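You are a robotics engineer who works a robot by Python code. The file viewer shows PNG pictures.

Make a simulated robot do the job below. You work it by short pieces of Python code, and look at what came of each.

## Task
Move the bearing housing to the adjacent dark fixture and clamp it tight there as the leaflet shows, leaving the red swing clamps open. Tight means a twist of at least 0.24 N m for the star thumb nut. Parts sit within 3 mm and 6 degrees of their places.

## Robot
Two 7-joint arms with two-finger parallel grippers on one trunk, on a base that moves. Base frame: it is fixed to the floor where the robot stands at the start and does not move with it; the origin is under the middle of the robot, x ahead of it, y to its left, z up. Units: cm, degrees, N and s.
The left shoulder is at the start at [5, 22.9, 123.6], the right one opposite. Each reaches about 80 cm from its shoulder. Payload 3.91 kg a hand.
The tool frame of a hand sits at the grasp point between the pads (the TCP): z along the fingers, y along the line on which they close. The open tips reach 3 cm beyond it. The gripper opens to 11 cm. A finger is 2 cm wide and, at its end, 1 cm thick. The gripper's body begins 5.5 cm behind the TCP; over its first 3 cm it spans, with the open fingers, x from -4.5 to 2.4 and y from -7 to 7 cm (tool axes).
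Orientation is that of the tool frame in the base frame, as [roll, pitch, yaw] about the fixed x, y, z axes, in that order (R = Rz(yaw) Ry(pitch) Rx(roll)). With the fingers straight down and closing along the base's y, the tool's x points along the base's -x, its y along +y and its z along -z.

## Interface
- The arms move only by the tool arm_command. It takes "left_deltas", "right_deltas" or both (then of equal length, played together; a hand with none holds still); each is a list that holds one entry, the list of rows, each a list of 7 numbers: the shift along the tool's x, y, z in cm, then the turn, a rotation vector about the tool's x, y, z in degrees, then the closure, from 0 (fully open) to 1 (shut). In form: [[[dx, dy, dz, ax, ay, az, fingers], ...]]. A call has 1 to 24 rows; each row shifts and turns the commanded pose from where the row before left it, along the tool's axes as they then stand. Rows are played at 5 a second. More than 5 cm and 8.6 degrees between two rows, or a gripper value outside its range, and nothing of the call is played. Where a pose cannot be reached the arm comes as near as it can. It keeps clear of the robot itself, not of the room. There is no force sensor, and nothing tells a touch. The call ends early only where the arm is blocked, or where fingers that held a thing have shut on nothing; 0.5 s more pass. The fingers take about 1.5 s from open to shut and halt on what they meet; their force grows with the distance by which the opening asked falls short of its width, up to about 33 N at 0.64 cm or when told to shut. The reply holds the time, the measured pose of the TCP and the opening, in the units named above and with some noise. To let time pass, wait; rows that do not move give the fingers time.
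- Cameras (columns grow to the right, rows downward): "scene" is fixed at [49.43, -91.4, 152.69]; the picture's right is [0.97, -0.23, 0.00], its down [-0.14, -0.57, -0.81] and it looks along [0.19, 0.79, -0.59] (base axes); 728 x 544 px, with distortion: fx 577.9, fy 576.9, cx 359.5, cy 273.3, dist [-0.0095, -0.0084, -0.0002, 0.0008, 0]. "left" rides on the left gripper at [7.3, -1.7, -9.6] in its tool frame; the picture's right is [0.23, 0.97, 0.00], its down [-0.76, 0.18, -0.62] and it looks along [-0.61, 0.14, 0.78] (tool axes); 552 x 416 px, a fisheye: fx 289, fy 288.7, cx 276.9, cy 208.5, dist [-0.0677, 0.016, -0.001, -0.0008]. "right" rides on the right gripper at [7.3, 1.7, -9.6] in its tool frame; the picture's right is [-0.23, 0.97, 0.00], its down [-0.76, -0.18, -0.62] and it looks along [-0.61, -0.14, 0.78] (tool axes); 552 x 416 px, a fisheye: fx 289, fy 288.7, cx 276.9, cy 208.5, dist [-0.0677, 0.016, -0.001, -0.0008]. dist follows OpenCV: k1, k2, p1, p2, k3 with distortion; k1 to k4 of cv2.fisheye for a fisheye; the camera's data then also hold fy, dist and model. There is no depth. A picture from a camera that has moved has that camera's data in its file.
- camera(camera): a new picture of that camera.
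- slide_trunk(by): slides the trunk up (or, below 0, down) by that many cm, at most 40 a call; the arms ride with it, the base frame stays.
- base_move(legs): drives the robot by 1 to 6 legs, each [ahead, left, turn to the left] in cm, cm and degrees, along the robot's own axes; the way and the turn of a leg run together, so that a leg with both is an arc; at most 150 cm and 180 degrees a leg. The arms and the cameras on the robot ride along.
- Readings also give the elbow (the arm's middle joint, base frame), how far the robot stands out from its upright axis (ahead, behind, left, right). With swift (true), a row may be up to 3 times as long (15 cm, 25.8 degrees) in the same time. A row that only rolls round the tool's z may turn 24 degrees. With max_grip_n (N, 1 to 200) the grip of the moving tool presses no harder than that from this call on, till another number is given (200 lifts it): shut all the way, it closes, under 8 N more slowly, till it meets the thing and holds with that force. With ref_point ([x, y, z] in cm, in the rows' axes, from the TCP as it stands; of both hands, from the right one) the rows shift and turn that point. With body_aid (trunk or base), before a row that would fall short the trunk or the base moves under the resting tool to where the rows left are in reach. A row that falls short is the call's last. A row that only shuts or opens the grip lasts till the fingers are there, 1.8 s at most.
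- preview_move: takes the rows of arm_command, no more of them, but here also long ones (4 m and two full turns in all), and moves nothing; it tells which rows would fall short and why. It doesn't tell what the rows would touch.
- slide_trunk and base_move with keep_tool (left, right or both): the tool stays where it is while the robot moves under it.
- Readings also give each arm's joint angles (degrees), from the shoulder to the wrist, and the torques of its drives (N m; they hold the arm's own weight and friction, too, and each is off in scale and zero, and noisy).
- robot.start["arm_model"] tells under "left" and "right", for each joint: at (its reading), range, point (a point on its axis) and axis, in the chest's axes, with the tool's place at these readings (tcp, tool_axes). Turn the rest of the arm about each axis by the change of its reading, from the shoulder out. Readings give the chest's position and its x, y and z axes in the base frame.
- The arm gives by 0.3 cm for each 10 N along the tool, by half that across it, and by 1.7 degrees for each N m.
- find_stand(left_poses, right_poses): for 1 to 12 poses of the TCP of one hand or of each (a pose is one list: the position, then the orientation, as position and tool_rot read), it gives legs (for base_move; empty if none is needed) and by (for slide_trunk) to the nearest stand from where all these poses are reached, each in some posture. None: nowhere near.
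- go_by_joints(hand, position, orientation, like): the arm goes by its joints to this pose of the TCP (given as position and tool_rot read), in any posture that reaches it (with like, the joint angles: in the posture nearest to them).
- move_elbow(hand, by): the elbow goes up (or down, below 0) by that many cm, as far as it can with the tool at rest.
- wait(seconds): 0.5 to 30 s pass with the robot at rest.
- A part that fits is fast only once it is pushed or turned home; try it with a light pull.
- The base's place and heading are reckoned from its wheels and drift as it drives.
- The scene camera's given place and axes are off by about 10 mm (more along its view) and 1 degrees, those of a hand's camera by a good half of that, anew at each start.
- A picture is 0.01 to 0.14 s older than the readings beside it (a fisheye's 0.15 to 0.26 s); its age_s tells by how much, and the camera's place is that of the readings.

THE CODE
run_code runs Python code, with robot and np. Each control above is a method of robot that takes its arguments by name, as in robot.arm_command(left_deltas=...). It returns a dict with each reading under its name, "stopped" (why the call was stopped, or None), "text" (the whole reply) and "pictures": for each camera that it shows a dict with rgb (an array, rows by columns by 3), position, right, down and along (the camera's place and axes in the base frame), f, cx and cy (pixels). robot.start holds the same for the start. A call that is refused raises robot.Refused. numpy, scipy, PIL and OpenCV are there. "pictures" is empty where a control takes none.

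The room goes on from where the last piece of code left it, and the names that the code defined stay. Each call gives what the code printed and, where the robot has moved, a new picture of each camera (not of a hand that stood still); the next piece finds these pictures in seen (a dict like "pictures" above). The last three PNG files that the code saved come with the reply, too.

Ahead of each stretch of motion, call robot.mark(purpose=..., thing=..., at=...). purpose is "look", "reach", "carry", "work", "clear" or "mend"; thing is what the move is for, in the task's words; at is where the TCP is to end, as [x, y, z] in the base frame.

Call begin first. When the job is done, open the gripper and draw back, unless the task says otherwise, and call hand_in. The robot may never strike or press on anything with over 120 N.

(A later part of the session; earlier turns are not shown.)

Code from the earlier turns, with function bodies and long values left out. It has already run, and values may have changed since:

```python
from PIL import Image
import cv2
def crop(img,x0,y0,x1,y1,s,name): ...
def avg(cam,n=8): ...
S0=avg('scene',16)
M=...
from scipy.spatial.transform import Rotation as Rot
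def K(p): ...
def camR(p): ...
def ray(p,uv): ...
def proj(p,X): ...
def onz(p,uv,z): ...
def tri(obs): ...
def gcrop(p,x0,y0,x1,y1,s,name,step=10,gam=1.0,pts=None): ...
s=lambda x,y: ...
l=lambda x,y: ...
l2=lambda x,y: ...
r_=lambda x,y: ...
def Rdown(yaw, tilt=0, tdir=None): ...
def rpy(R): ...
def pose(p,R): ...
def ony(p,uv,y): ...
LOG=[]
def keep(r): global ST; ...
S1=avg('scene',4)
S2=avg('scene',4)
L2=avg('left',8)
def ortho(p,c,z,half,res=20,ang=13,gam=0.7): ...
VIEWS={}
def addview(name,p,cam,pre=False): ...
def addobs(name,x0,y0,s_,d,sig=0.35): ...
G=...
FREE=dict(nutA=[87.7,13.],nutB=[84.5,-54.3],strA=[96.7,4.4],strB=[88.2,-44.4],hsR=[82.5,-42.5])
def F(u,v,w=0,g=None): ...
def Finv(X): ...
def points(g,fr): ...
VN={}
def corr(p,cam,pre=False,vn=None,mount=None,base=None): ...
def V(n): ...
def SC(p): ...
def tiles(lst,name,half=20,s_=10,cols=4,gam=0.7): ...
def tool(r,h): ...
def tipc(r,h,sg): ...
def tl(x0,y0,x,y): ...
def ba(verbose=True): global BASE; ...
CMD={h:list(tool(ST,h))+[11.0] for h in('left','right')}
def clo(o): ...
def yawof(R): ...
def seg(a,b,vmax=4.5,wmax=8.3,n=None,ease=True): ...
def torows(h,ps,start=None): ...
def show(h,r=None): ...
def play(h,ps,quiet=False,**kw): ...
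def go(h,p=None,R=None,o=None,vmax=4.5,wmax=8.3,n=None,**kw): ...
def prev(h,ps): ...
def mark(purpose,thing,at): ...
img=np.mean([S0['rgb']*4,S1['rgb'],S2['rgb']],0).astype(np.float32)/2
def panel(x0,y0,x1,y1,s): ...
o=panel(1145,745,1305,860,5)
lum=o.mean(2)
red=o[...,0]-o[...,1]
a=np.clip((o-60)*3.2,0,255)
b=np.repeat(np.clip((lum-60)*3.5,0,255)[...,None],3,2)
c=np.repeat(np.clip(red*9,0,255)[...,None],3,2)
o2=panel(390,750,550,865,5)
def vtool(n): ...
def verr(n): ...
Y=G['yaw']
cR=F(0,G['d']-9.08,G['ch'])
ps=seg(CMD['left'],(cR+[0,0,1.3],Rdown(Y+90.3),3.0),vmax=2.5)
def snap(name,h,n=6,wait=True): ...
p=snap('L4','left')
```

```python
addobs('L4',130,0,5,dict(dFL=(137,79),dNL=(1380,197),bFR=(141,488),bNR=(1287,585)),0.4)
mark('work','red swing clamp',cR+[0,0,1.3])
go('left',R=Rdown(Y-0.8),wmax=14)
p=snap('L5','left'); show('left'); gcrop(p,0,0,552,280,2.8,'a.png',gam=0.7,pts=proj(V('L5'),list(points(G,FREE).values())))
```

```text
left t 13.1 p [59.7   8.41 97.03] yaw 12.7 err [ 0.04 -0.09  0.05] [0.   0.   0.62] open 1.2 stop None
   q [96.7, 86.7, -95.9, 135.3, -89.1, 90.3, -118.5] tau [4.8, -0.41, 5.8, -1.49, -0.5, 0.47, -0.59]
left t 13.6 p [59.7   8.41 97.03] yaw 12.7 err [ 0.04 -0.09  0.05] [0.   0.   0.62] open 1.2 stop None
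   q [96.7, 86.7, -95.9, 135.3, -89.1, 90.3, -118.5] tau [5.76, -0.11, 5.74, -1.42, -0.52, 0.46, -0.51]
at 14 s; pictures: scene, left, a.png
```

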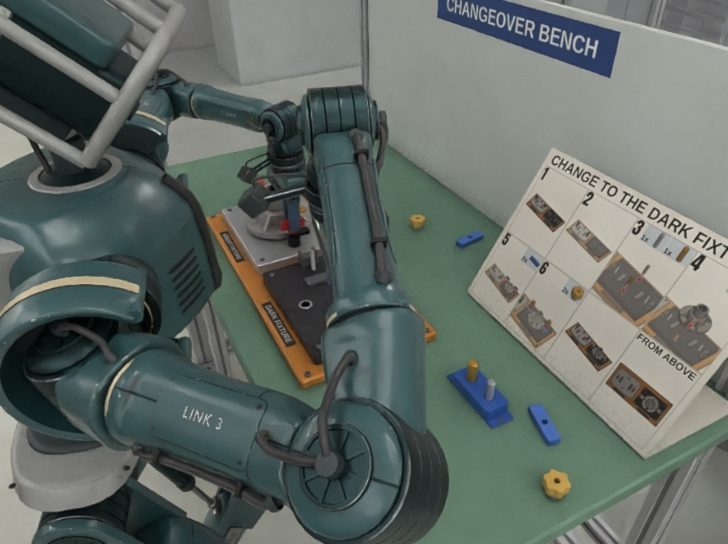

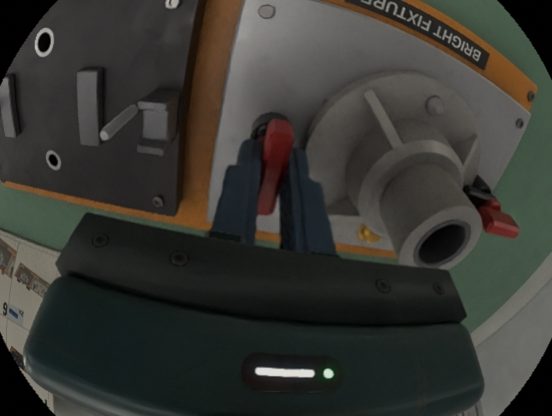

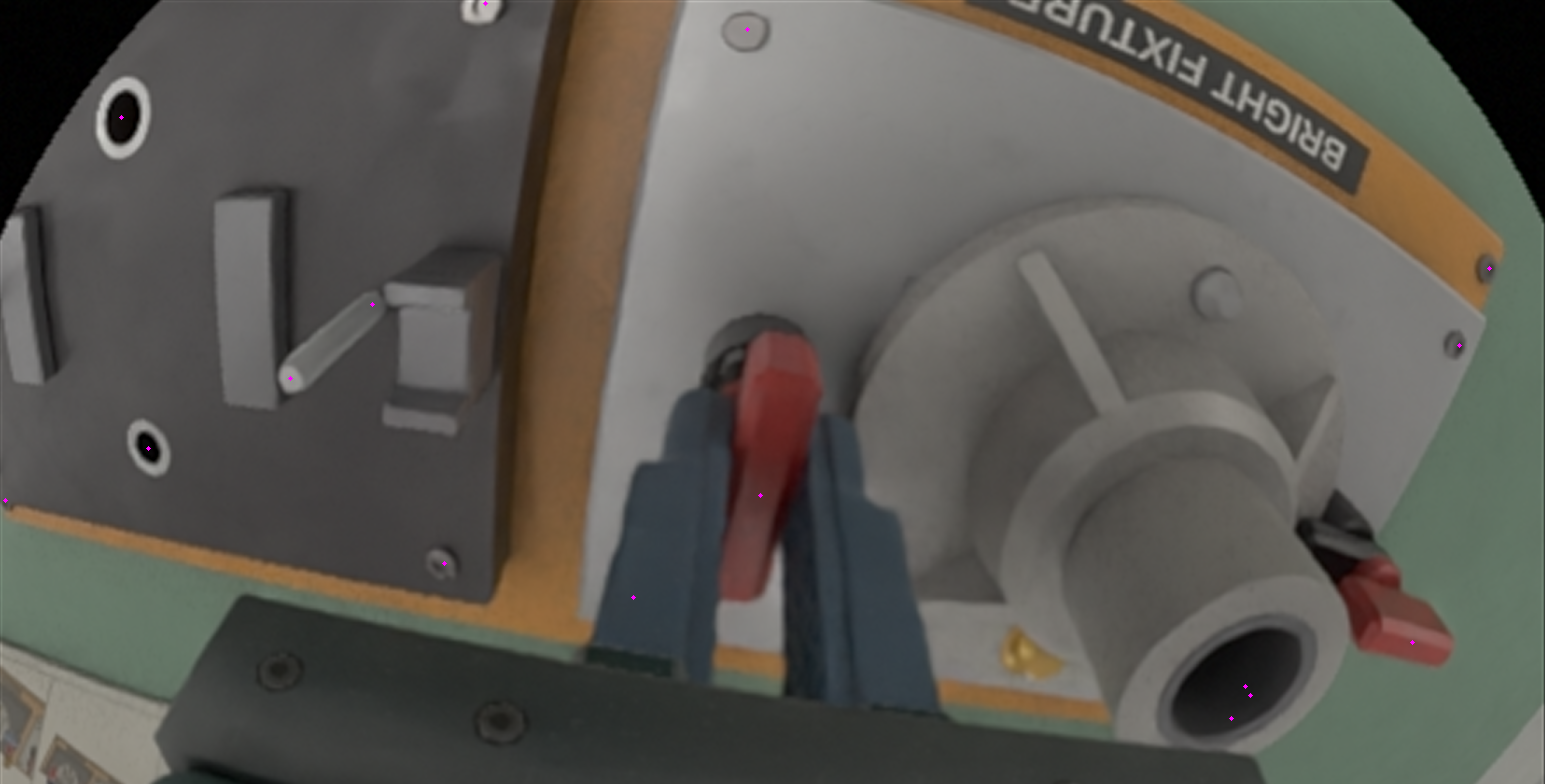

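```python
from scipy.ndimage import map_coordinates, gaussian_filter
from scipy.optimize import minimize
def samp(q,X,img):
    uv=proj(q,X.reshape(-1,3)); return map_coordinates(img,[uv[:,1],uv[:,0]],order=1,mode='nearest').reshape(X.shape[:-1])
def gray(q,ch=None):
    im=np.asarray(q['rgb'],float); return gaussian_filter(im.mean(2) if ch is None else im@np.array(ch,float),0.4)
def fitcirc(q,c,edges,ch=None,arc=(0,360),fitr=False,srch=0.25):
    # edges: list of (radius, sign) sign=+1 brighter inside, -1 darker inside, 0 either
    img=gray(q,ch); th=np.radians(np.linspace(*arc,72,endpoint=False)); D=np.stack([np.cos(th),np.sin(th),0*th],1); c=np.array(c,float)
    e=0.9*np.linalg.norm(c-q['position'])/q['f']
    def sc(x):
        cc=c+[x[0],x[1],0]; t=0
        for i,(r,sg) in enumerate(edges):
            if len(x)>2: r=r+x[2+i]
            d=samp(q,cc+D*(r-e),img)-samp(q,cc+D*(r+e),img); t+=np.mean(np.sqrt(np.abs(d)+.5)) if sg==0 else np.mean(sg*d)
        return -t
    g=np.linspace(-srch,srch,11); x0=min(((a,b) for a in g for b in g),key=sc); x0=np.array(list(x0)+([0]*len(edges) if fitr else []))
    so=minimize(sc,x0,method='Nelder-Mead',options=dict(initial_simplex=np.vstack([x0,x0+0.04*np.eye(len(x0))]),xatol=1e-3,fatol=1e-3))
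    return c+[so.x[0],so.x[1],0],[r+d for (r,_),d in zip(edges,so.x[2:])],-so.fun
q=V('L5'); Pn=points(G,FREE)
for k,ed in(('hB',[(1.15,1),(0.78,-1)]),('hS',[(0.95,1),(0.58,-1)]),('bNR',[(0.48,0)])):
    print(k,fitcirc(q,Pn[k],ed,fitr=True))
print(fitcirc(V('L2'),Pn['hS'],[(0.95,1),(0.58,-1)],fitr=True),fitcirc(V('R2'),Pn['hB'],[(1.15,1),(0.78,-1)],fitr=True))
def arc(h,p1,R1_,o1,up0=0,up1=0,vmax=4.5,wmax=8.3,t0=0.1,t1=0.95,turn=None,via=None,start=None,ot=0.0,slow0=0.5,slow1=0.4):
    p0,R0_,o0=start or CMD[h]; p0=np.array(p0,float); p1=np.array(p1,float)
    C=[p0]+([p0+[0,0,up0]] if up0 else [])+[np.array(v,float) for v in (via or [])]+([p1+[0,0,up1]] if up1 else [])+[p1]
    from math import comb
    t=np.linspace(0,1,600); n=len(C)-1; Pp=sum(comb(n,i)*((1-t)**(n-i)*t**i)[:,None]*C[i] for i in range(n+1))
    ds=np.r_[0,np.linalg.norm(np.diff(Pp,axis=0),axis=1)]; s_=np.cumsum(ds)/ds.sum(); f=np.clip((s_-t0)/(t1-t0),0,1)
    if turn is None: turn=0
    Rz=lambda a:Rot.from_euler('z',a,degrees=True).as_matrix()
    rv=Rot.from_matrix((Rz(turn)@R0_).T@R1_).as_rotvec(); Rf=lambda x:Rz(turn*x)@R0_@Rot.from_rotvec(rv*x).as_matrix()
    ang=max(np.degrees(np.linalg.norm(Rot.from_matrix(Rf(x).T@Rf(x+.01)).as_rotvec()))*100 for x in(0,.5,.99))
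    cost=np.cumsum(np.maximum(ds/vmax,np.r_[0,np.diff(f)]*ang/wmax)); N=int(np.ceil(cost[-1]+2-slow0-slow1)); w=np.ones(N); w[0]=slow0; w[-1]=slow1
    out=[]
    for c in np.cumsum(w)/w.sum()*cost[-1]:
        out.append((np.array([np.interp(c,cost,Pp[:,i]) for i in range(3)]),Rf(np.interp(c,cost,f)),o1 if np.interp(c,cost,s_)>=ot else o0))
    return out
cL=F(0,G['d']+9.08,G['ch'])
st=(CMD['left'][0],CMD['left'][1],3.0)
up=(st[0]+[0,0,2.5],st[1],3.0)
ps=[st,up]+arc('left',cL+[0,0,6.5],Rdown(Y+90),3.0,up0=7.5,up1=4.5,start=up,t0=0.0,slow0=1)
for p_,R_,o_ in ps: print(Finv(p_)-[0,G['d'],3],round(yawof(R_)-Y))
prev('left',ps+[(cL+[0,0,1.3],Rdown(Y+90),3),(cL+[0,0,1.3],Rdown(Y+181),3)])
```

```text
hB (array([ 58.63, -11.08,  89.85]), [np.float64(1.2095436675022049), np.float64(0.8199204062330333)], np.float64(171.07057486980813))
hS (array([69.09, -8.72, 89.85]), [np.float64(1.0203054661140083), np.float64(0.6037335316558808)], np.float64(113.04704455590918))
bNR (array([52.73,  4.77, 89.99]), [np.float64(0.5008712869403015)], np.float64(5.982362354561207))
(array([69.14, -8.72, 89.85]), [np.float64(1.0315157309325576), np.float64(0.6117506386123387)], np.float64(100.27554835093468)) (array([ 58.62, -11.19,  89.85]), [np.float64(1.2476790958176356), np.float64(0.7596091033057483)], np.float64(109.8444987984634))
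[ 0.   -9.08  4.13] -1
[ 0.   -9.08  6.63] -1
[ 0.   -8.67  8.46] 7
[ 0.   -7.52  9.94] 15
[-0.   -5.95 11.  ] 24
[ 0.   -4.2  11.71] 32
[ 0.   -2.37 12.18] 40
[-0.   -0.49 12.44] 48
[ 0.    1.4  12.52] 56
[-0.    3.29 12.43] 64
[-0.    5.16 12.14] 72
[-0.    6.96 11.59] 81
[ 0.    8.54 10.58] 89
[0.   9.08 9.33] 90
every row is in reach
at 14 s; pictures: scene
```

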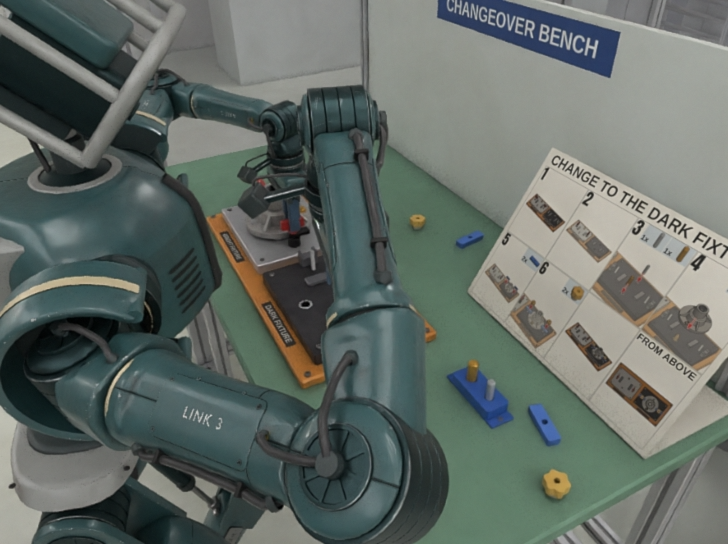

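```python
EDG=dict(hB=[(1.22,1),(0.8,-1)],hS=[(1.02,1),(0.6,-1)])
def auto(n,keys,sig=0.3,srch=0.3):
    q=V(n); Pn=points(G,FREE); lst=[]
    for k in keys:
        c,_,sc=fitcirc(q,Pn[k],EDG.get(k,[(0.6 if k[0]=='o' else 0.5,0)]),srch=srch); uv=proj(q,c)[0]
        VIEWS[n]['obs'][k]=(uv,0.2 if k in EDG else sig); lst.append((q,uv,[uv],k))
    return lst
lst=auto('L5',['hB','hS','bNR','dFL','bNL','oNL'])+auto('L4',['dFL','dNL','bFR','bNR']); tiles(lst,'a.png',half=12,s_=10,cols=5)
addobs('L5',0,0,2.8,dict(sLt=(290,379)),0.5)
VIEWS['L3']['obs']={}; SIGV=np.array([.05,.05,.05,.1,.1,.12])
ba(3); Y=G['yaw']; cL=F(0,G['d']+9.08,G['ch'])
ps=[st,up]+arc('left',cL+[0,0,5.5],Rdown(Y+90),3.0,up0=7.5,up1=5.5,start=up,t0=0.0,slow0=1,slow1=1)
ps+=[(cL+[0,0,z],Rdown(Y+90),3.0) for z in(3.4,1.9,1.3)]+[(cL+[0,0,1.3],Rdown(Y+90),0)]
mark('reach','red swing clamp',cL+[0,0,1.3])
play('left',ps)
mark('work','red swing clamp',cL+[0,0,1.3])
go('left',R=Rdown(Y+96),n=1)
```

```text
x=63.83(0.04) y=-10.00(0.04) yaw=12.89(0.10) z=89.86(0.09) d=27.96(0.04) a=7.64(0.02) b=11.13(0.02) h=5.38(0.02) s=9.06(0.03) sh=4.30(0.05) oN=10.97(0.03) oF=10.98(0.04) ob=27.88(0.04) oz=-2.09(0.04) hh=8.78(0.06) c=9.11(0.14) ch=5.86(0.17) zt=85.91(0.16) nh=2.46(0.13) sth=1.06(0.13) scz=0.17(0.03) pw=0.95(0.02) pz=3.00(0.04) po=0.07(0.03)
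{'nutA': [87.69, 13.95], 'nutB': [83.85, -53.49], 'strA': [96.74, 5.49], 'strB': [87.75, -43.5], 'hsR': [82.22, -40.81], 'hsL': [79.83, -30.74], 'gT': [80.52, -33.66, 91.35], 'sT': [81.48, -37.97, 91.34]}
scene [ 0.68 -1.46  0.29  0.12 -0.61  1.24] [0.19 0.12 0.19 0.07 0.1  0.1 ]
left [ 0.19  0.38 -0.58 -0.29  0.39  0.25] [0.03 0.05 0.07 0.11 0.09 0.09]
right [-0.08 -0.4   0.1  -0.72  0.55 -0.36] [0.04 0.05 0.08 0.13 0.11 0.09]
base [ 0.22  0.06 -0.17] cost 113 195
R2 17 rms 0.20 [-0.01 -0.01  0.01  0.04  0.01  0.  ] {}
L4 4 rms 0.36 [ 0.05  0.03  0.02  0.07 -0.03 -0.  ] {}
L5 7 rms 0.25 [-0.07 -0.01  0.06  0.06  0.14  0.01] {}
left t 18.7 p [55.69 26.12 97.22] yaw 102.8 err [0.12 0.01 0.21] [-0.24  0.15 -0.09] open 1.2 stop None
   q [101.0, 110.8, -97.0, 119.0, -91.6, 94.7, -68.4] tau [2.19, -1.23, 6.08, -0.64, 0.01, -0.05, -0.08]
left t 19.2 p [55.7  26.12 97.22] yaw 108.3 err [0.13 0.01 0.21] [-0.28 -0.1  -0.59] open 1.2 stop None
   q [100.5, 110.8, -96.8, 119.0, -91.6, 94.5, -63.1] tau [0.98, -1.97, 5.63, -1.27, -0.38, -0.13, 0.16]
at 19 s; pictures: scene, left, a.png
```

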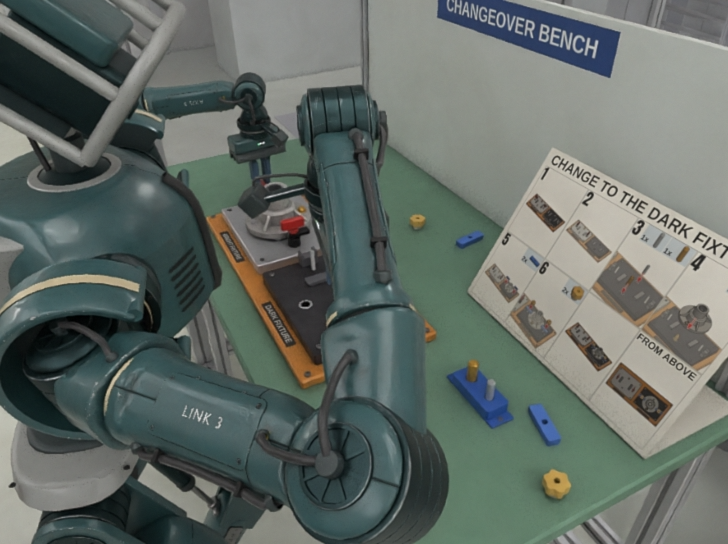

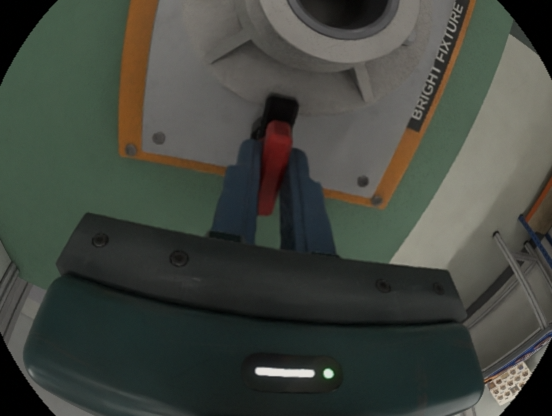

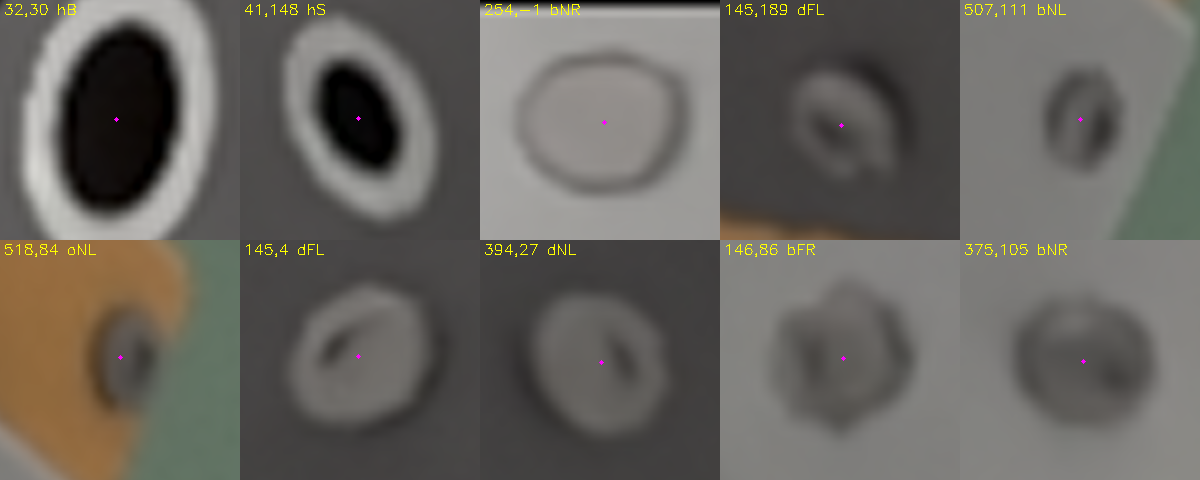

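```python
go('left',R=Rdown(Y+180.7),wmax=14)
p=snap('L6','left'); show('left'); gcrop(p,0,0,552,280,2.8,'a.png',gam=0.7,pts=proj(V('L6'),list(points(G,FREE).values())))
```

```text
left t 21.2 p [55.71 26.3  97.12] yaw -166.7 err [0.14 0.19 0.11] [ 0.02 -0.1  -0.29] open 1.21 stop None
   q [100.1, 110.8, -96.0, 119.0, -91.6, 94.5, 21.9] tau [-0.04, -1.14, 4.64, -0.19, 0.39, 0.65, 0.44]
left t 21.7 p [55.71 26.3  97.12] yaw -166.7 err [0.14 0.19 0.11] [ 0.02 -0.1  -0.29] open 1.21 stop None
   q [100.1, 110.7, -96.0, 119.0, -91.6, 94.5, 21.9] tau [0.56, -1.11, 4.86, -0.57, 0.55, 0.6, 0.43]
at 22 s; pictures: scene, left, a.png
```

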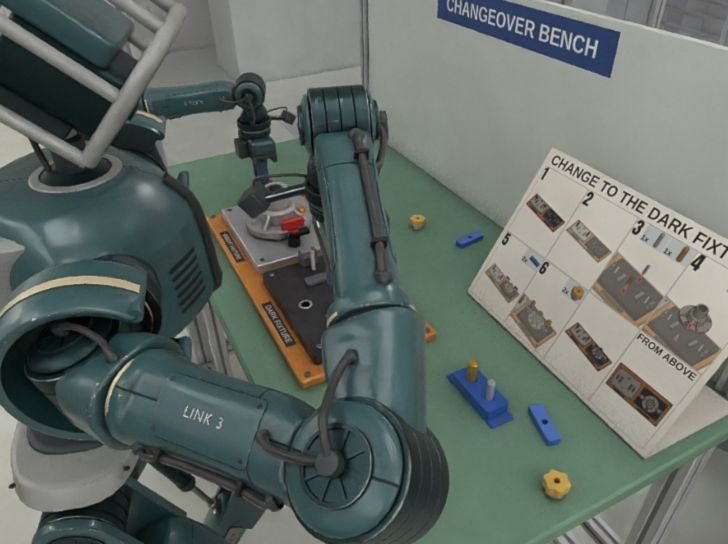

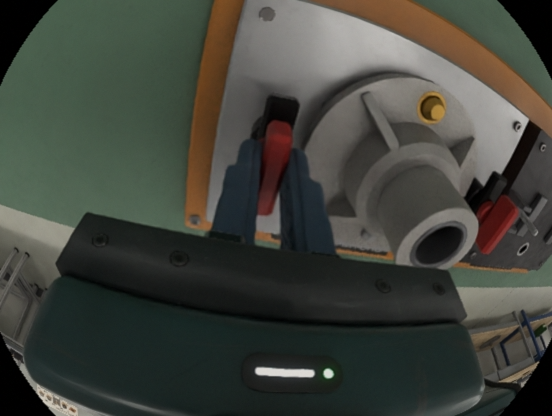

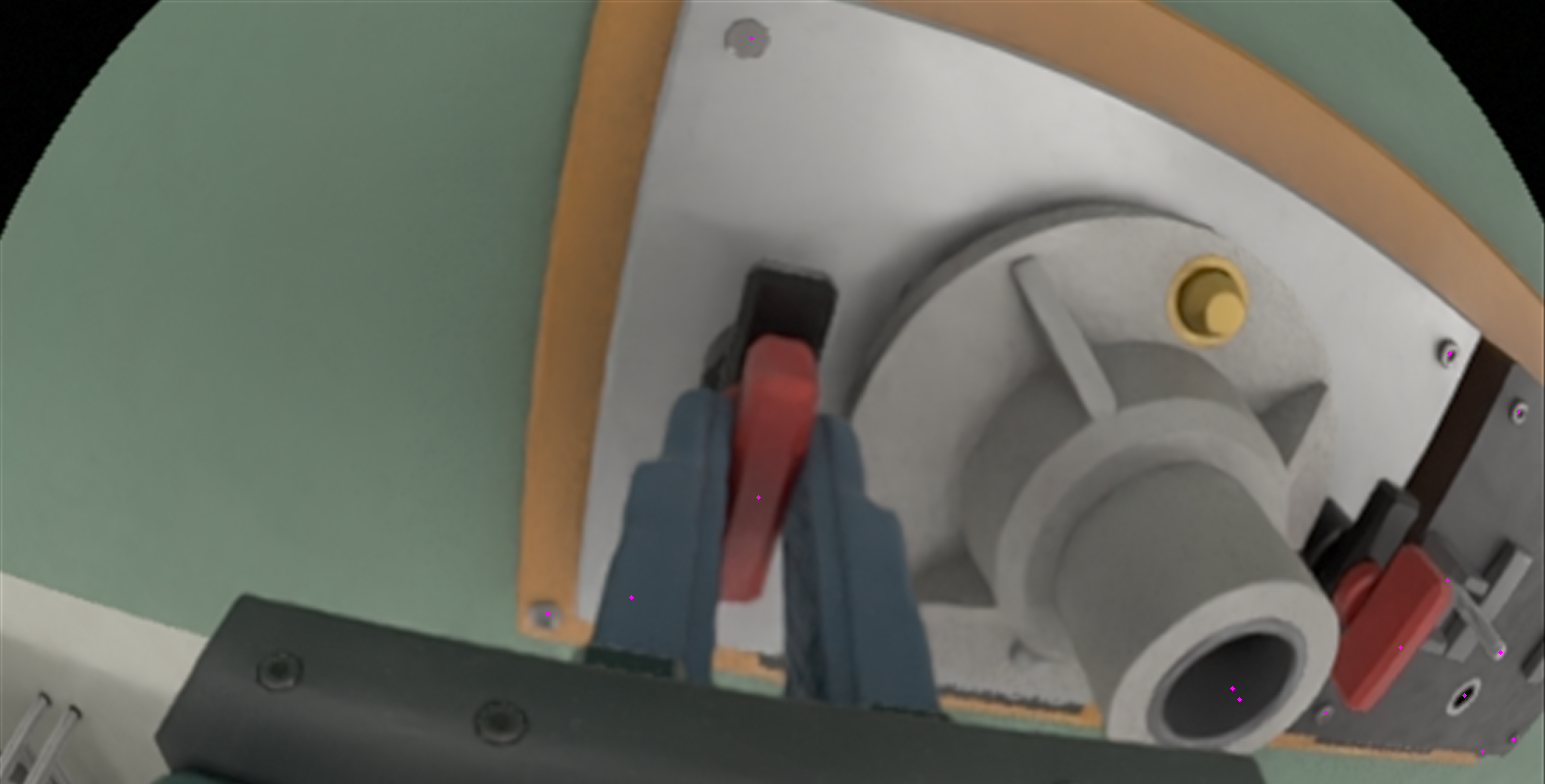

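```python
lst=auto('L6',['hB','bFL','bFR','dFL','oNL']); tiles(lst,'b.png',half=12,s_=10,cols=5)
addobs('L6',0,0,2.8,dict(sLt=(1499,650)),0.5)
ba(3); Y=G['yaw']
st=(CMD['left'][0],CMD['left'][1],3.0); up=(st[0]+[0,0,2.5],st[1],3.0)
hov=F(0,G['d'],14.3)
ps=[st,up]+arc('left',hov,Rdown(Y+270),7.0,up0=6,up1=2.5,start=up,t0=0.0,t1=1,slow0=1,ot=0.55)
print(np.array([Finv(p_)-[0,G['d'],3] for p_,R_,o_ in ps])[:,1:].T,[o_ for p_,R_,o_ in ps])
mark('clear','red swing clamp',hov); play('left',ps)
sT=np.array(FREE['sT'])
ps=arc('right',sT+[0,0,6.0],Rdown(Y),2.8,up1=8,t0=0,t1=0.8)
prev('right',ps+[(sT+[0,0,1.0],Rdown(Y),2.8),(F(G['h'],0,4),Rdown(Y),1),(F(-G['h'],0,4),Rdown(Y),1)])
mark('reach','silver locating pin',sT+[0,0,1.3]); play('right',ps)
p=snap('R3','right'); snap('L7','left',wait=False); show('right'); show('left'); S3=avg('scene',6)
gcrop(p,150,0,400,230,6,'a.png',gam=0.7,pts=proj(V('R3'),list(points(G,FREE).values())))
```

```text
x=63.83(0.04) y=-9.99(0.03) yaw=12.92(0.09) z=89.83(0.08) d=28.00(0.03) a=7.65(0.01) b=11.14(0.01) h=5.39(0.01) s=9.06(0.03) sh=4.25(0.05) oN=10.98(0.03) oF=11.00(0.04) ob=27.91(0.03) oz=-2.12(0.04) hh=8.78(0.06) c=9.12(0.14) ch=5.85(0.17) zt=85.87(0.15) nh=2.47(0.13) sth=1.06(0.13) scz=0.16(0.03) pw=0.95(0.02) pz=3.00(0.04) po=0.07(0.03)
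{'nutA': [87.69, 13.97], 'nutB': [83.9, -53.53], 'strA': [96.77, 5.52], 'strB': [87.81, -43.52], 'hsR': [82.26, -40.83], 'hsL': [79.86, -30.74], 'gT': [80.56, -33.67, 91.32], 'sT': [81.53, -37.98, 91.31]}
scene [ 0.77 -1.48  0.17  0.1  -0.63  1.22] [0.18 0.12 0.16 0.07 0.09 0.1 ]
left [ 0.22  0.39 -0.58 -0.3   0.35  0.18] [0.03 0.04 0.07 0.1  0.08 0.08]
right [-0.08 -0.41  0.09 -0.75  0.54 -0.38] [0.04 0.05 0.08 0.12 0.11 0.09]
base [ 0.17  0.08 -0.17] cost 140 207
L4 4 rms 0.36 [ 0.05  0.04  0.02  0.09 -0.03 -0.  ] {}
L5 7 rms 0.29 [-0.1   0.01  0.04  0.08  0.15  0.01] {}
L6 6 rms 0.48 [ 0.02 -0.03  0.02  0.1   0.03  0.01] {'bFR': [0.7, 0.4], 'dFL': [-0.8, -0.7], 'sLt': [0.0, 0.9]}
[[ 9.03  9.03  8.92  8.58  8.01  7.25  6.35  5.37  4.31  3.22  2.1   0.99  0.1   0.  ]
 [ 4.18  6.68  7.8   8.86  9.82 10.65 11.33 11.86 12.24 12.48 12.54 12.37 11.73 11.3 ]] [3.0, 3.0, 3.0, 3.0, 3.0, 3.0, 3.0, 3.0, 7.0, 7.0, 7.0, 7.0, 7.0, 7.0]
left t 25.1 p [ 57.69  17.37 104.37] yaw -76.7 err [0.12 0.07 0.24] [0.17 0.14 0.38] open 7.0 stop None
   q [102.3, 99.6, -84.6, 127.7, -80.7, 105.1, 132.8] tau [3.33, -1.56, 5.51, -1.33, -0.06, -0.09, -0.04]
every row is in reach
right t 27.1 p [ 81.56 -38.01  97.39] yaw 13.0 err [ 0.03 -0.03  0.08] [-0.31  0.03  0.08] open 2.85 stop None
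   q [91.2, 30.3, -90.1, 83.9, 90.8, -90.9, 40.5] tau [13.67, 0.48, 4.3, 0.13, -0.16, 0.09, 0.07]
right t 27.6 p [ 81.57 -37.98  97.38] yaw 12.9 err [0.04 0.   0.07] [-0.29 -0.07 -0.02] open 2.85 stop None
   q [91.2, 30.3, -90.1, 84.0, 90.7, -90.8, 40.6] tau [14.13, 0.38, 4.27, -0.03, -0.08, -0.04, 0.05]
left t 27.6 p [ 57.7   17.38 104.36] yaw -76.9 err [0.13 0.08 0.23] [-0.    0.    0.18] open 7.0 stop None
   q [102.4, 99.5, -84.5, 127.6, -80.6, 105.3, 132.6] tau [3.53, -2.16, 5.62, -1.49, 0.02, -0.01, -0.07]
at 28 s; pictures: scene, right, left, b.png, a.png
```

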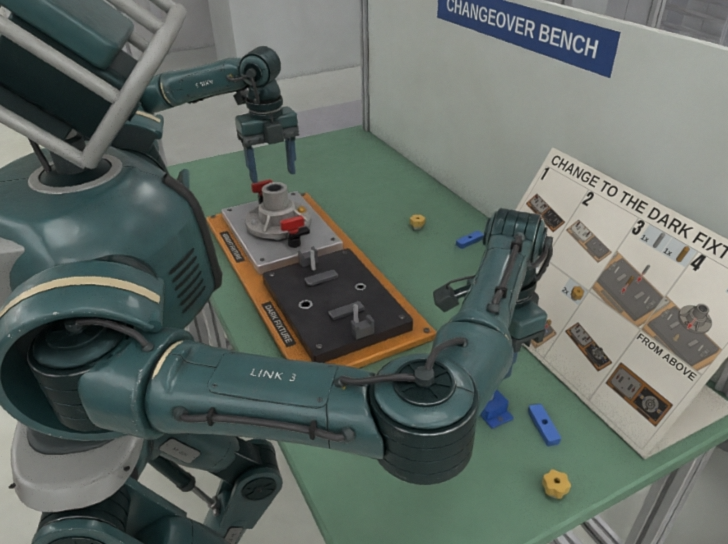

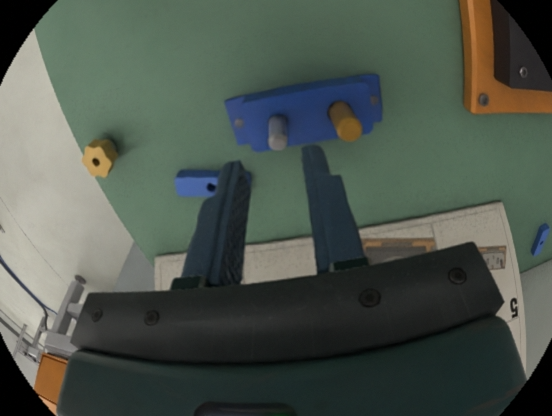

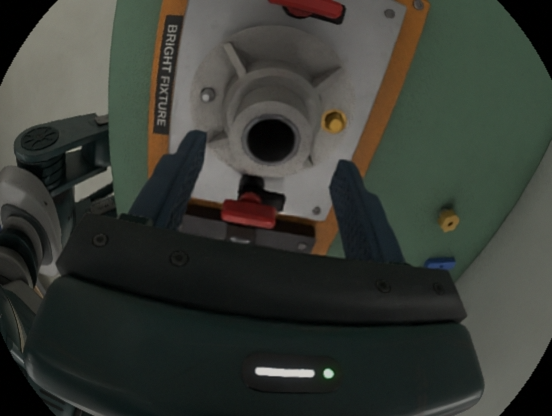

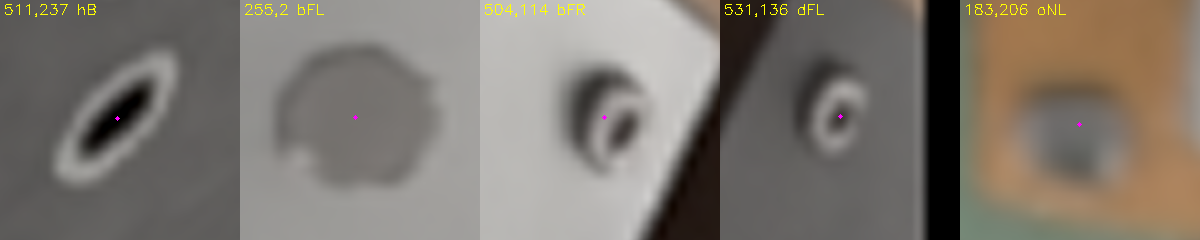

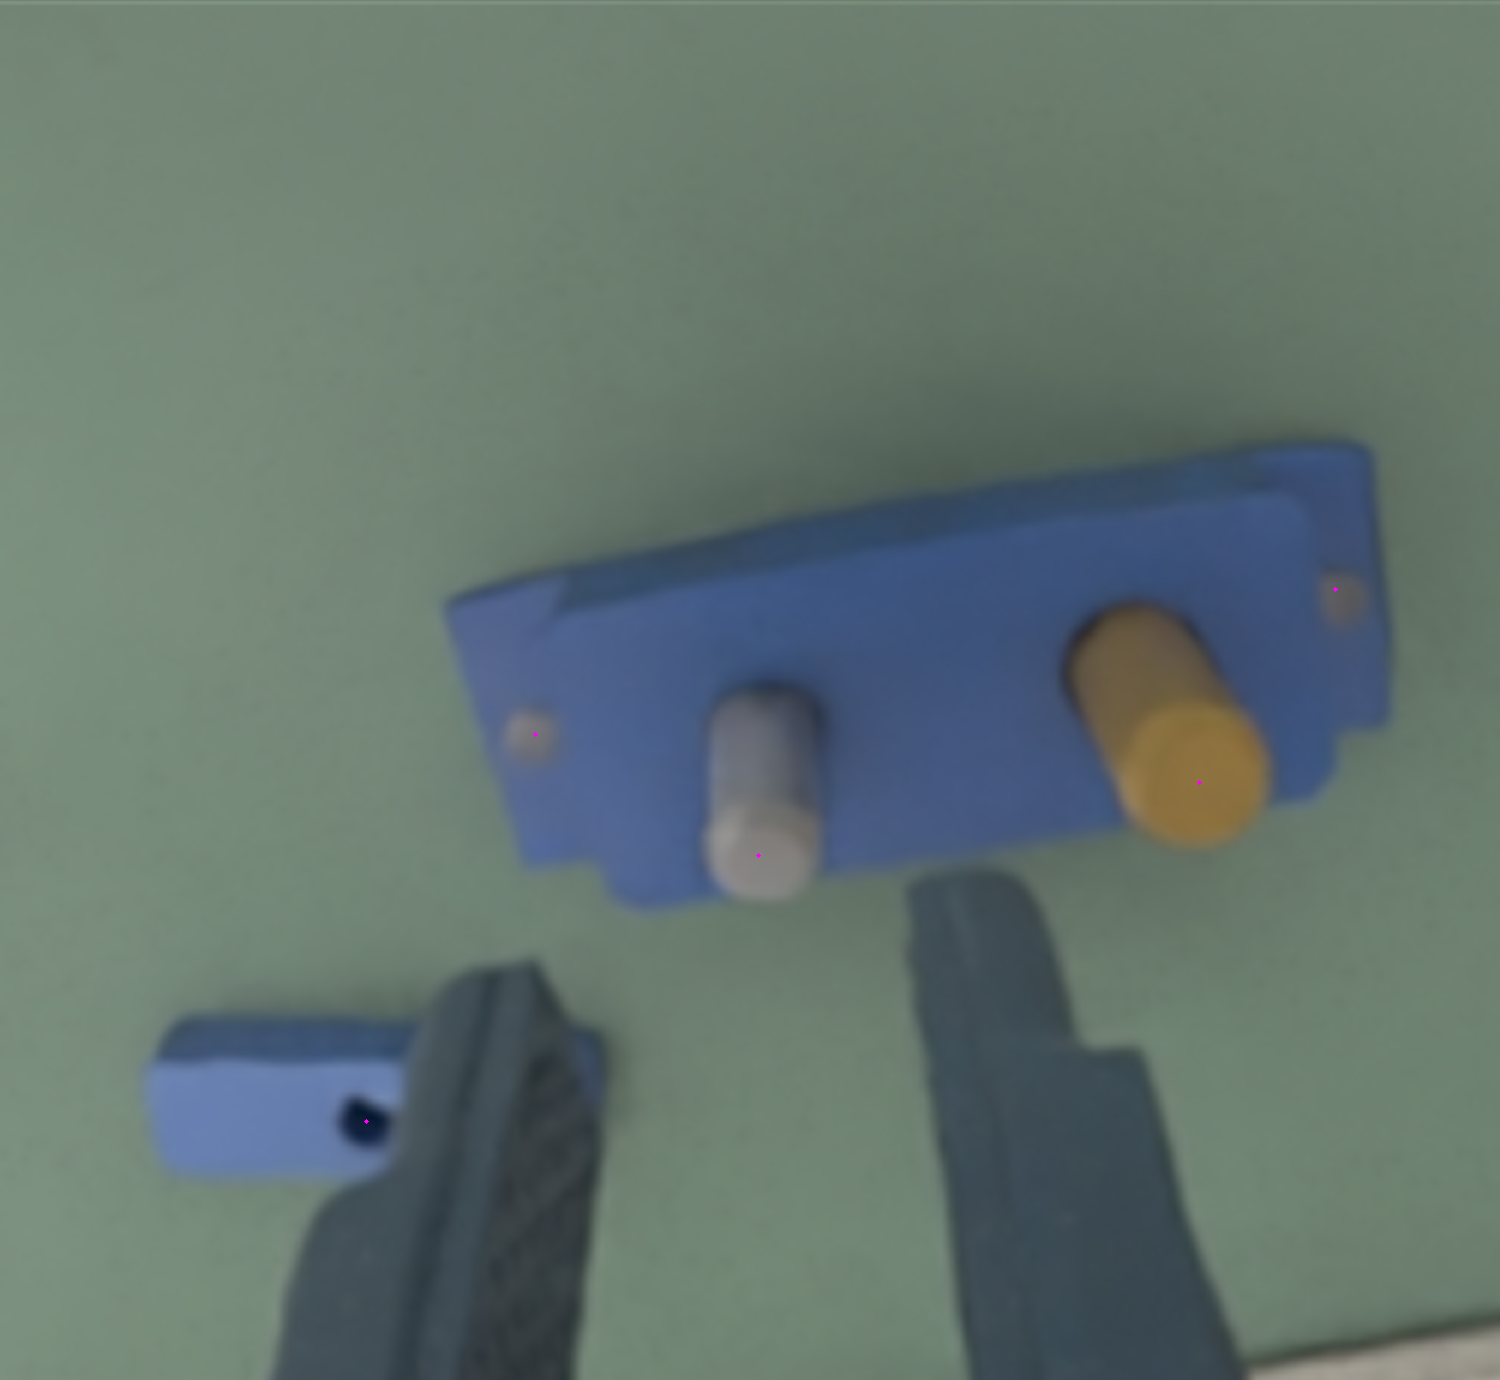

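```python
addobs('R3',150,0,6,dict(sT=(764,859),gT=(1198,783),hsR=(532,735),hsL=(1342,598),strB=(365,1121)),0.4)
lst=auto('R3',['oFR','dFR'])+auto('L7',['bFL','bFR','oFL'])
EDG.update(nutA=[(0.4,-1)],nutB=[(0.4,-1)],strA=[(0.42,-1)],strB=[(0.42,-1)])
lst+=auto('R3',['nutB','strA'])+auto('L7',['nutA'])
tiles(lst,'b.png',half=12,s_=10,cols=5)
for n in('L5','L6'):
    for k in('bFR','dFL','bNL','oNL'):
        if k in VIEWS[n]['obs']: VIEWS[n]['obs'][k]=(VIEWS[n]['obs'][k][0],0.5)
ba(2)
def circ(c,r,n=36,R=np.eye(3)):
    th=np.linspace(0,2*np.pi,n,endpoint=False); return np.array(c)+r*np.stack([np.cos(th),np.sin(th),0*th],1)@R.T
X=np.vstack([circ([FREE[k][0],FREE[k][1],z],r,24) for k,r in(('sT',.55),('gT',.75)) for z in(88.0,91.0)])
tiles([(V(n),proj(V(n),X).mean(0),proj(V(n),X)) for n in('S0','R2','L2')],'a.png',half=25,s_=10,cols=3)
gcrop(V('R3'),255,90,375,160,12,'c.png',gam=.7,pts=proj(V('R3'),X))
verr('R3')
```

```text
x=63.84(0.03) y=-9.99(0.03) yaw=12.94(0.06) z=89.86(0.07) d=28.00(0.03) a=7.65(0.01) b=11.15(0.01) h=5.39(0.01) s=9.06(0.03) sh=4.24(0.05) oN=10.98(0.03) oF=11.03(0.03) ob=27.92(0.03) oz=-2.15(0.04) hh=8.76(0.06) c=9.12(0.14) ch=5.83(0.17) zt=85.99(0.11) nh=2.43(0.07) sth=1.02(0.08) scz=0.15(0.03) pw=0.95(0.02) pz=3.00(0.04) po=0.08(0.02)
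{'nutA': [87.73, 13.93], 'nutB': [83.94, -53.52], 'strA': [96.79, 5.53], 'strB': [87.81, -43.53], 'hsR': [82.24, -40.87], 'hsL': [79.91, -30.68], 'gT': [80.55, -33.68, 91.36], 'sT': [81.55, -37.94, 91.35]}
scene [ 0.79 -1.52  0.16  0.1  -0.63  1.16] [0.17 0.11 0.13 0.06 0.09 0.08]
left [ 0.22  0.38 -0.59 -0.33  0.35  0.13] [0.03 0.04 0.06 0.09 0.07 0.07]
right [-0.08 -0.42  0.04 -0.81  0.56 -0.43] [0.03 0.04 0.07 0.11 0.09 0.08]
base [ 0.16  0.09 -0.2 ] cost 148 233
R3 9 rms 0.19 [-0.01 -0.01  0.02 -0.02  0.    0.07] {}
L7 4 rms 0.34 [ 0.01  0.   -0.03 -0.03  0.1   0.11] {}
R3 seen-cmd [ 0.03 -0.01  0.09] [-0.31 -0.07  0.05] fix [ 10.99 -31.26   7.54] yaw-Y 0.03
at 28 s; pictures: b.png, a.png, c.png
```

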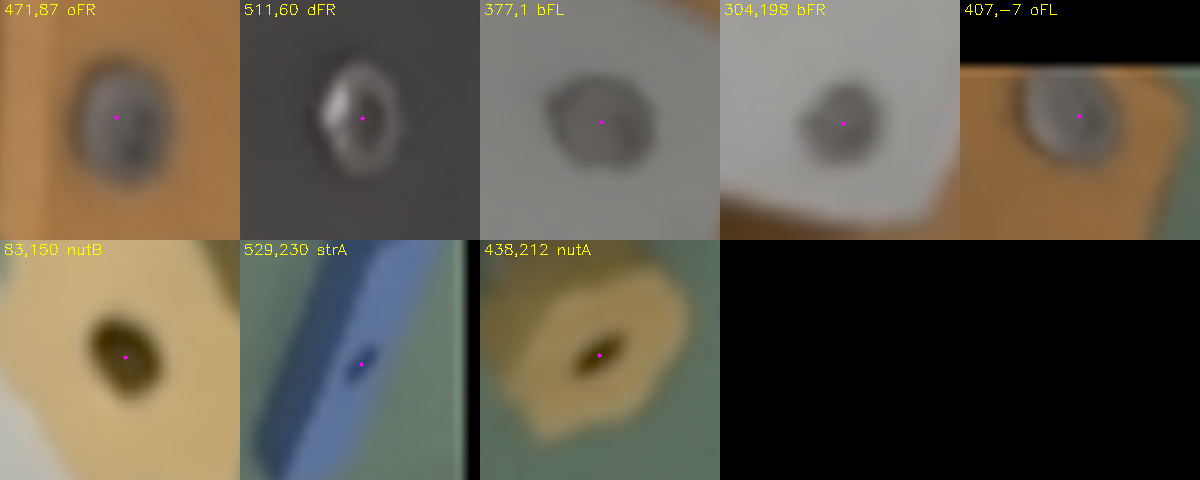

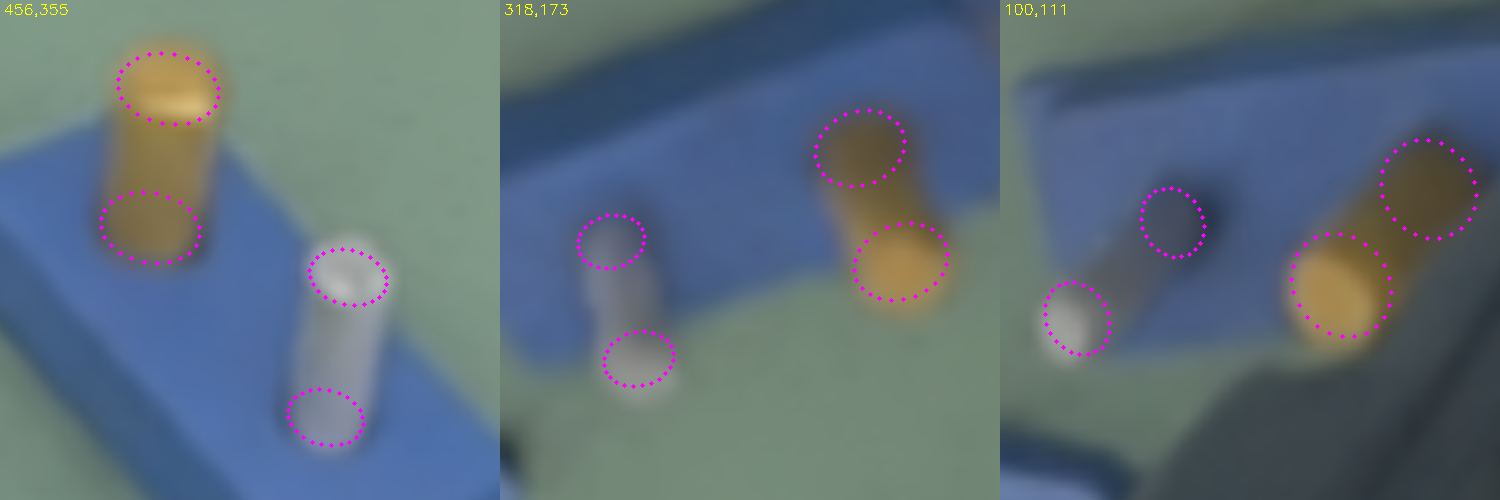

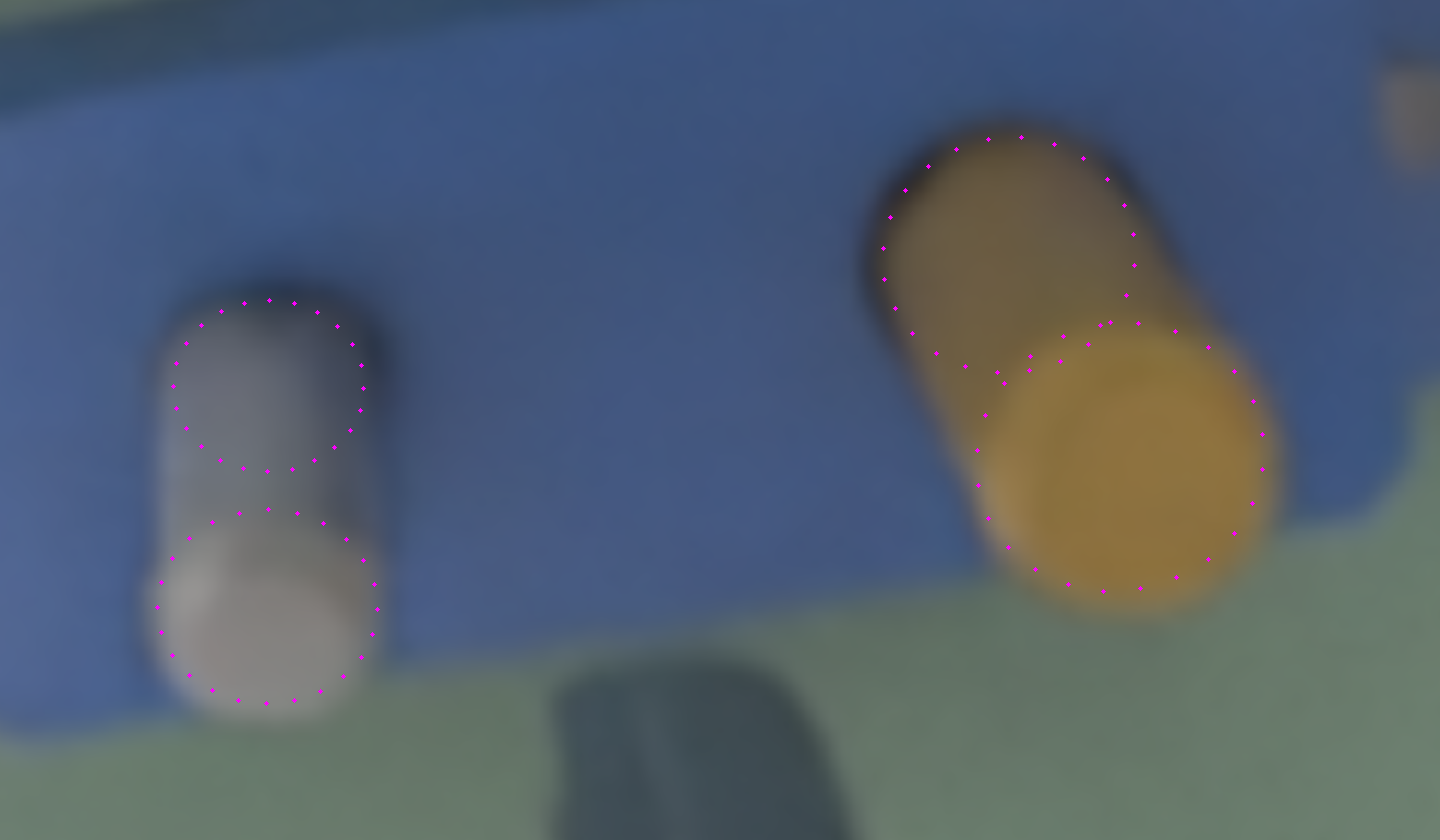

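```python
def resync(n):
    h=VIEWS[n]['cam']; p,R=vtool(n); CMD[h][0]=p; CMD[h][1]=R
Y=G['yaw']; resync('R3'); sT=np.array(FREE['sT']); Rp=Rdown(Y)
mark('reach','silver locating pin',sT+[0,0,1.1])
play('right',[(sT+[0,0,z],Rp,2.8) for z in(4.8,3.0,1.7,1.1)]+[(sT+[0,0,1.1],Rp,0)],max_grip_n=25)
p=snap('R4','right'); show('right')
X=np.vstack([circ([sT[0],sT[1],z],.6,24) for z in(88.0,91.1)]+[list(points(G,FREE).values())])
gcrop(p,150,0,400,230,6,'a.png',gam=0.7,pts=proj(V('R4'),X))
```

```text
right t 29.7 p [ 81.65 -38.03  92.41] yaw 12.9 err [ 0.1  -0.09 -0.04] [ 0.24 -0.15 -0.04] open 1.08 stop None
   q [86.0, 30.3, -91.4, 83.8, 86.9, -86.0, 40.5] tau [13.97, 0.57, 4.19, 0.34, -0.08, -0.01, 0.05]
right t 30.2 p [ 81.65 -38.03  92.41] yaw 12.9 err [ 0.1  -0.09 -0.04] [ 0.24 -0.15 -0.04] open 1.08 stop None
   q [86.0, 30.3, -91.4, 83.8, 86.9, -85.9, 40.5] tau [14.11, 0.41, 4.16, 0.24, -0.08, -0.01, 0.02]
at 30 s; pictures: scene, right, a.png
```

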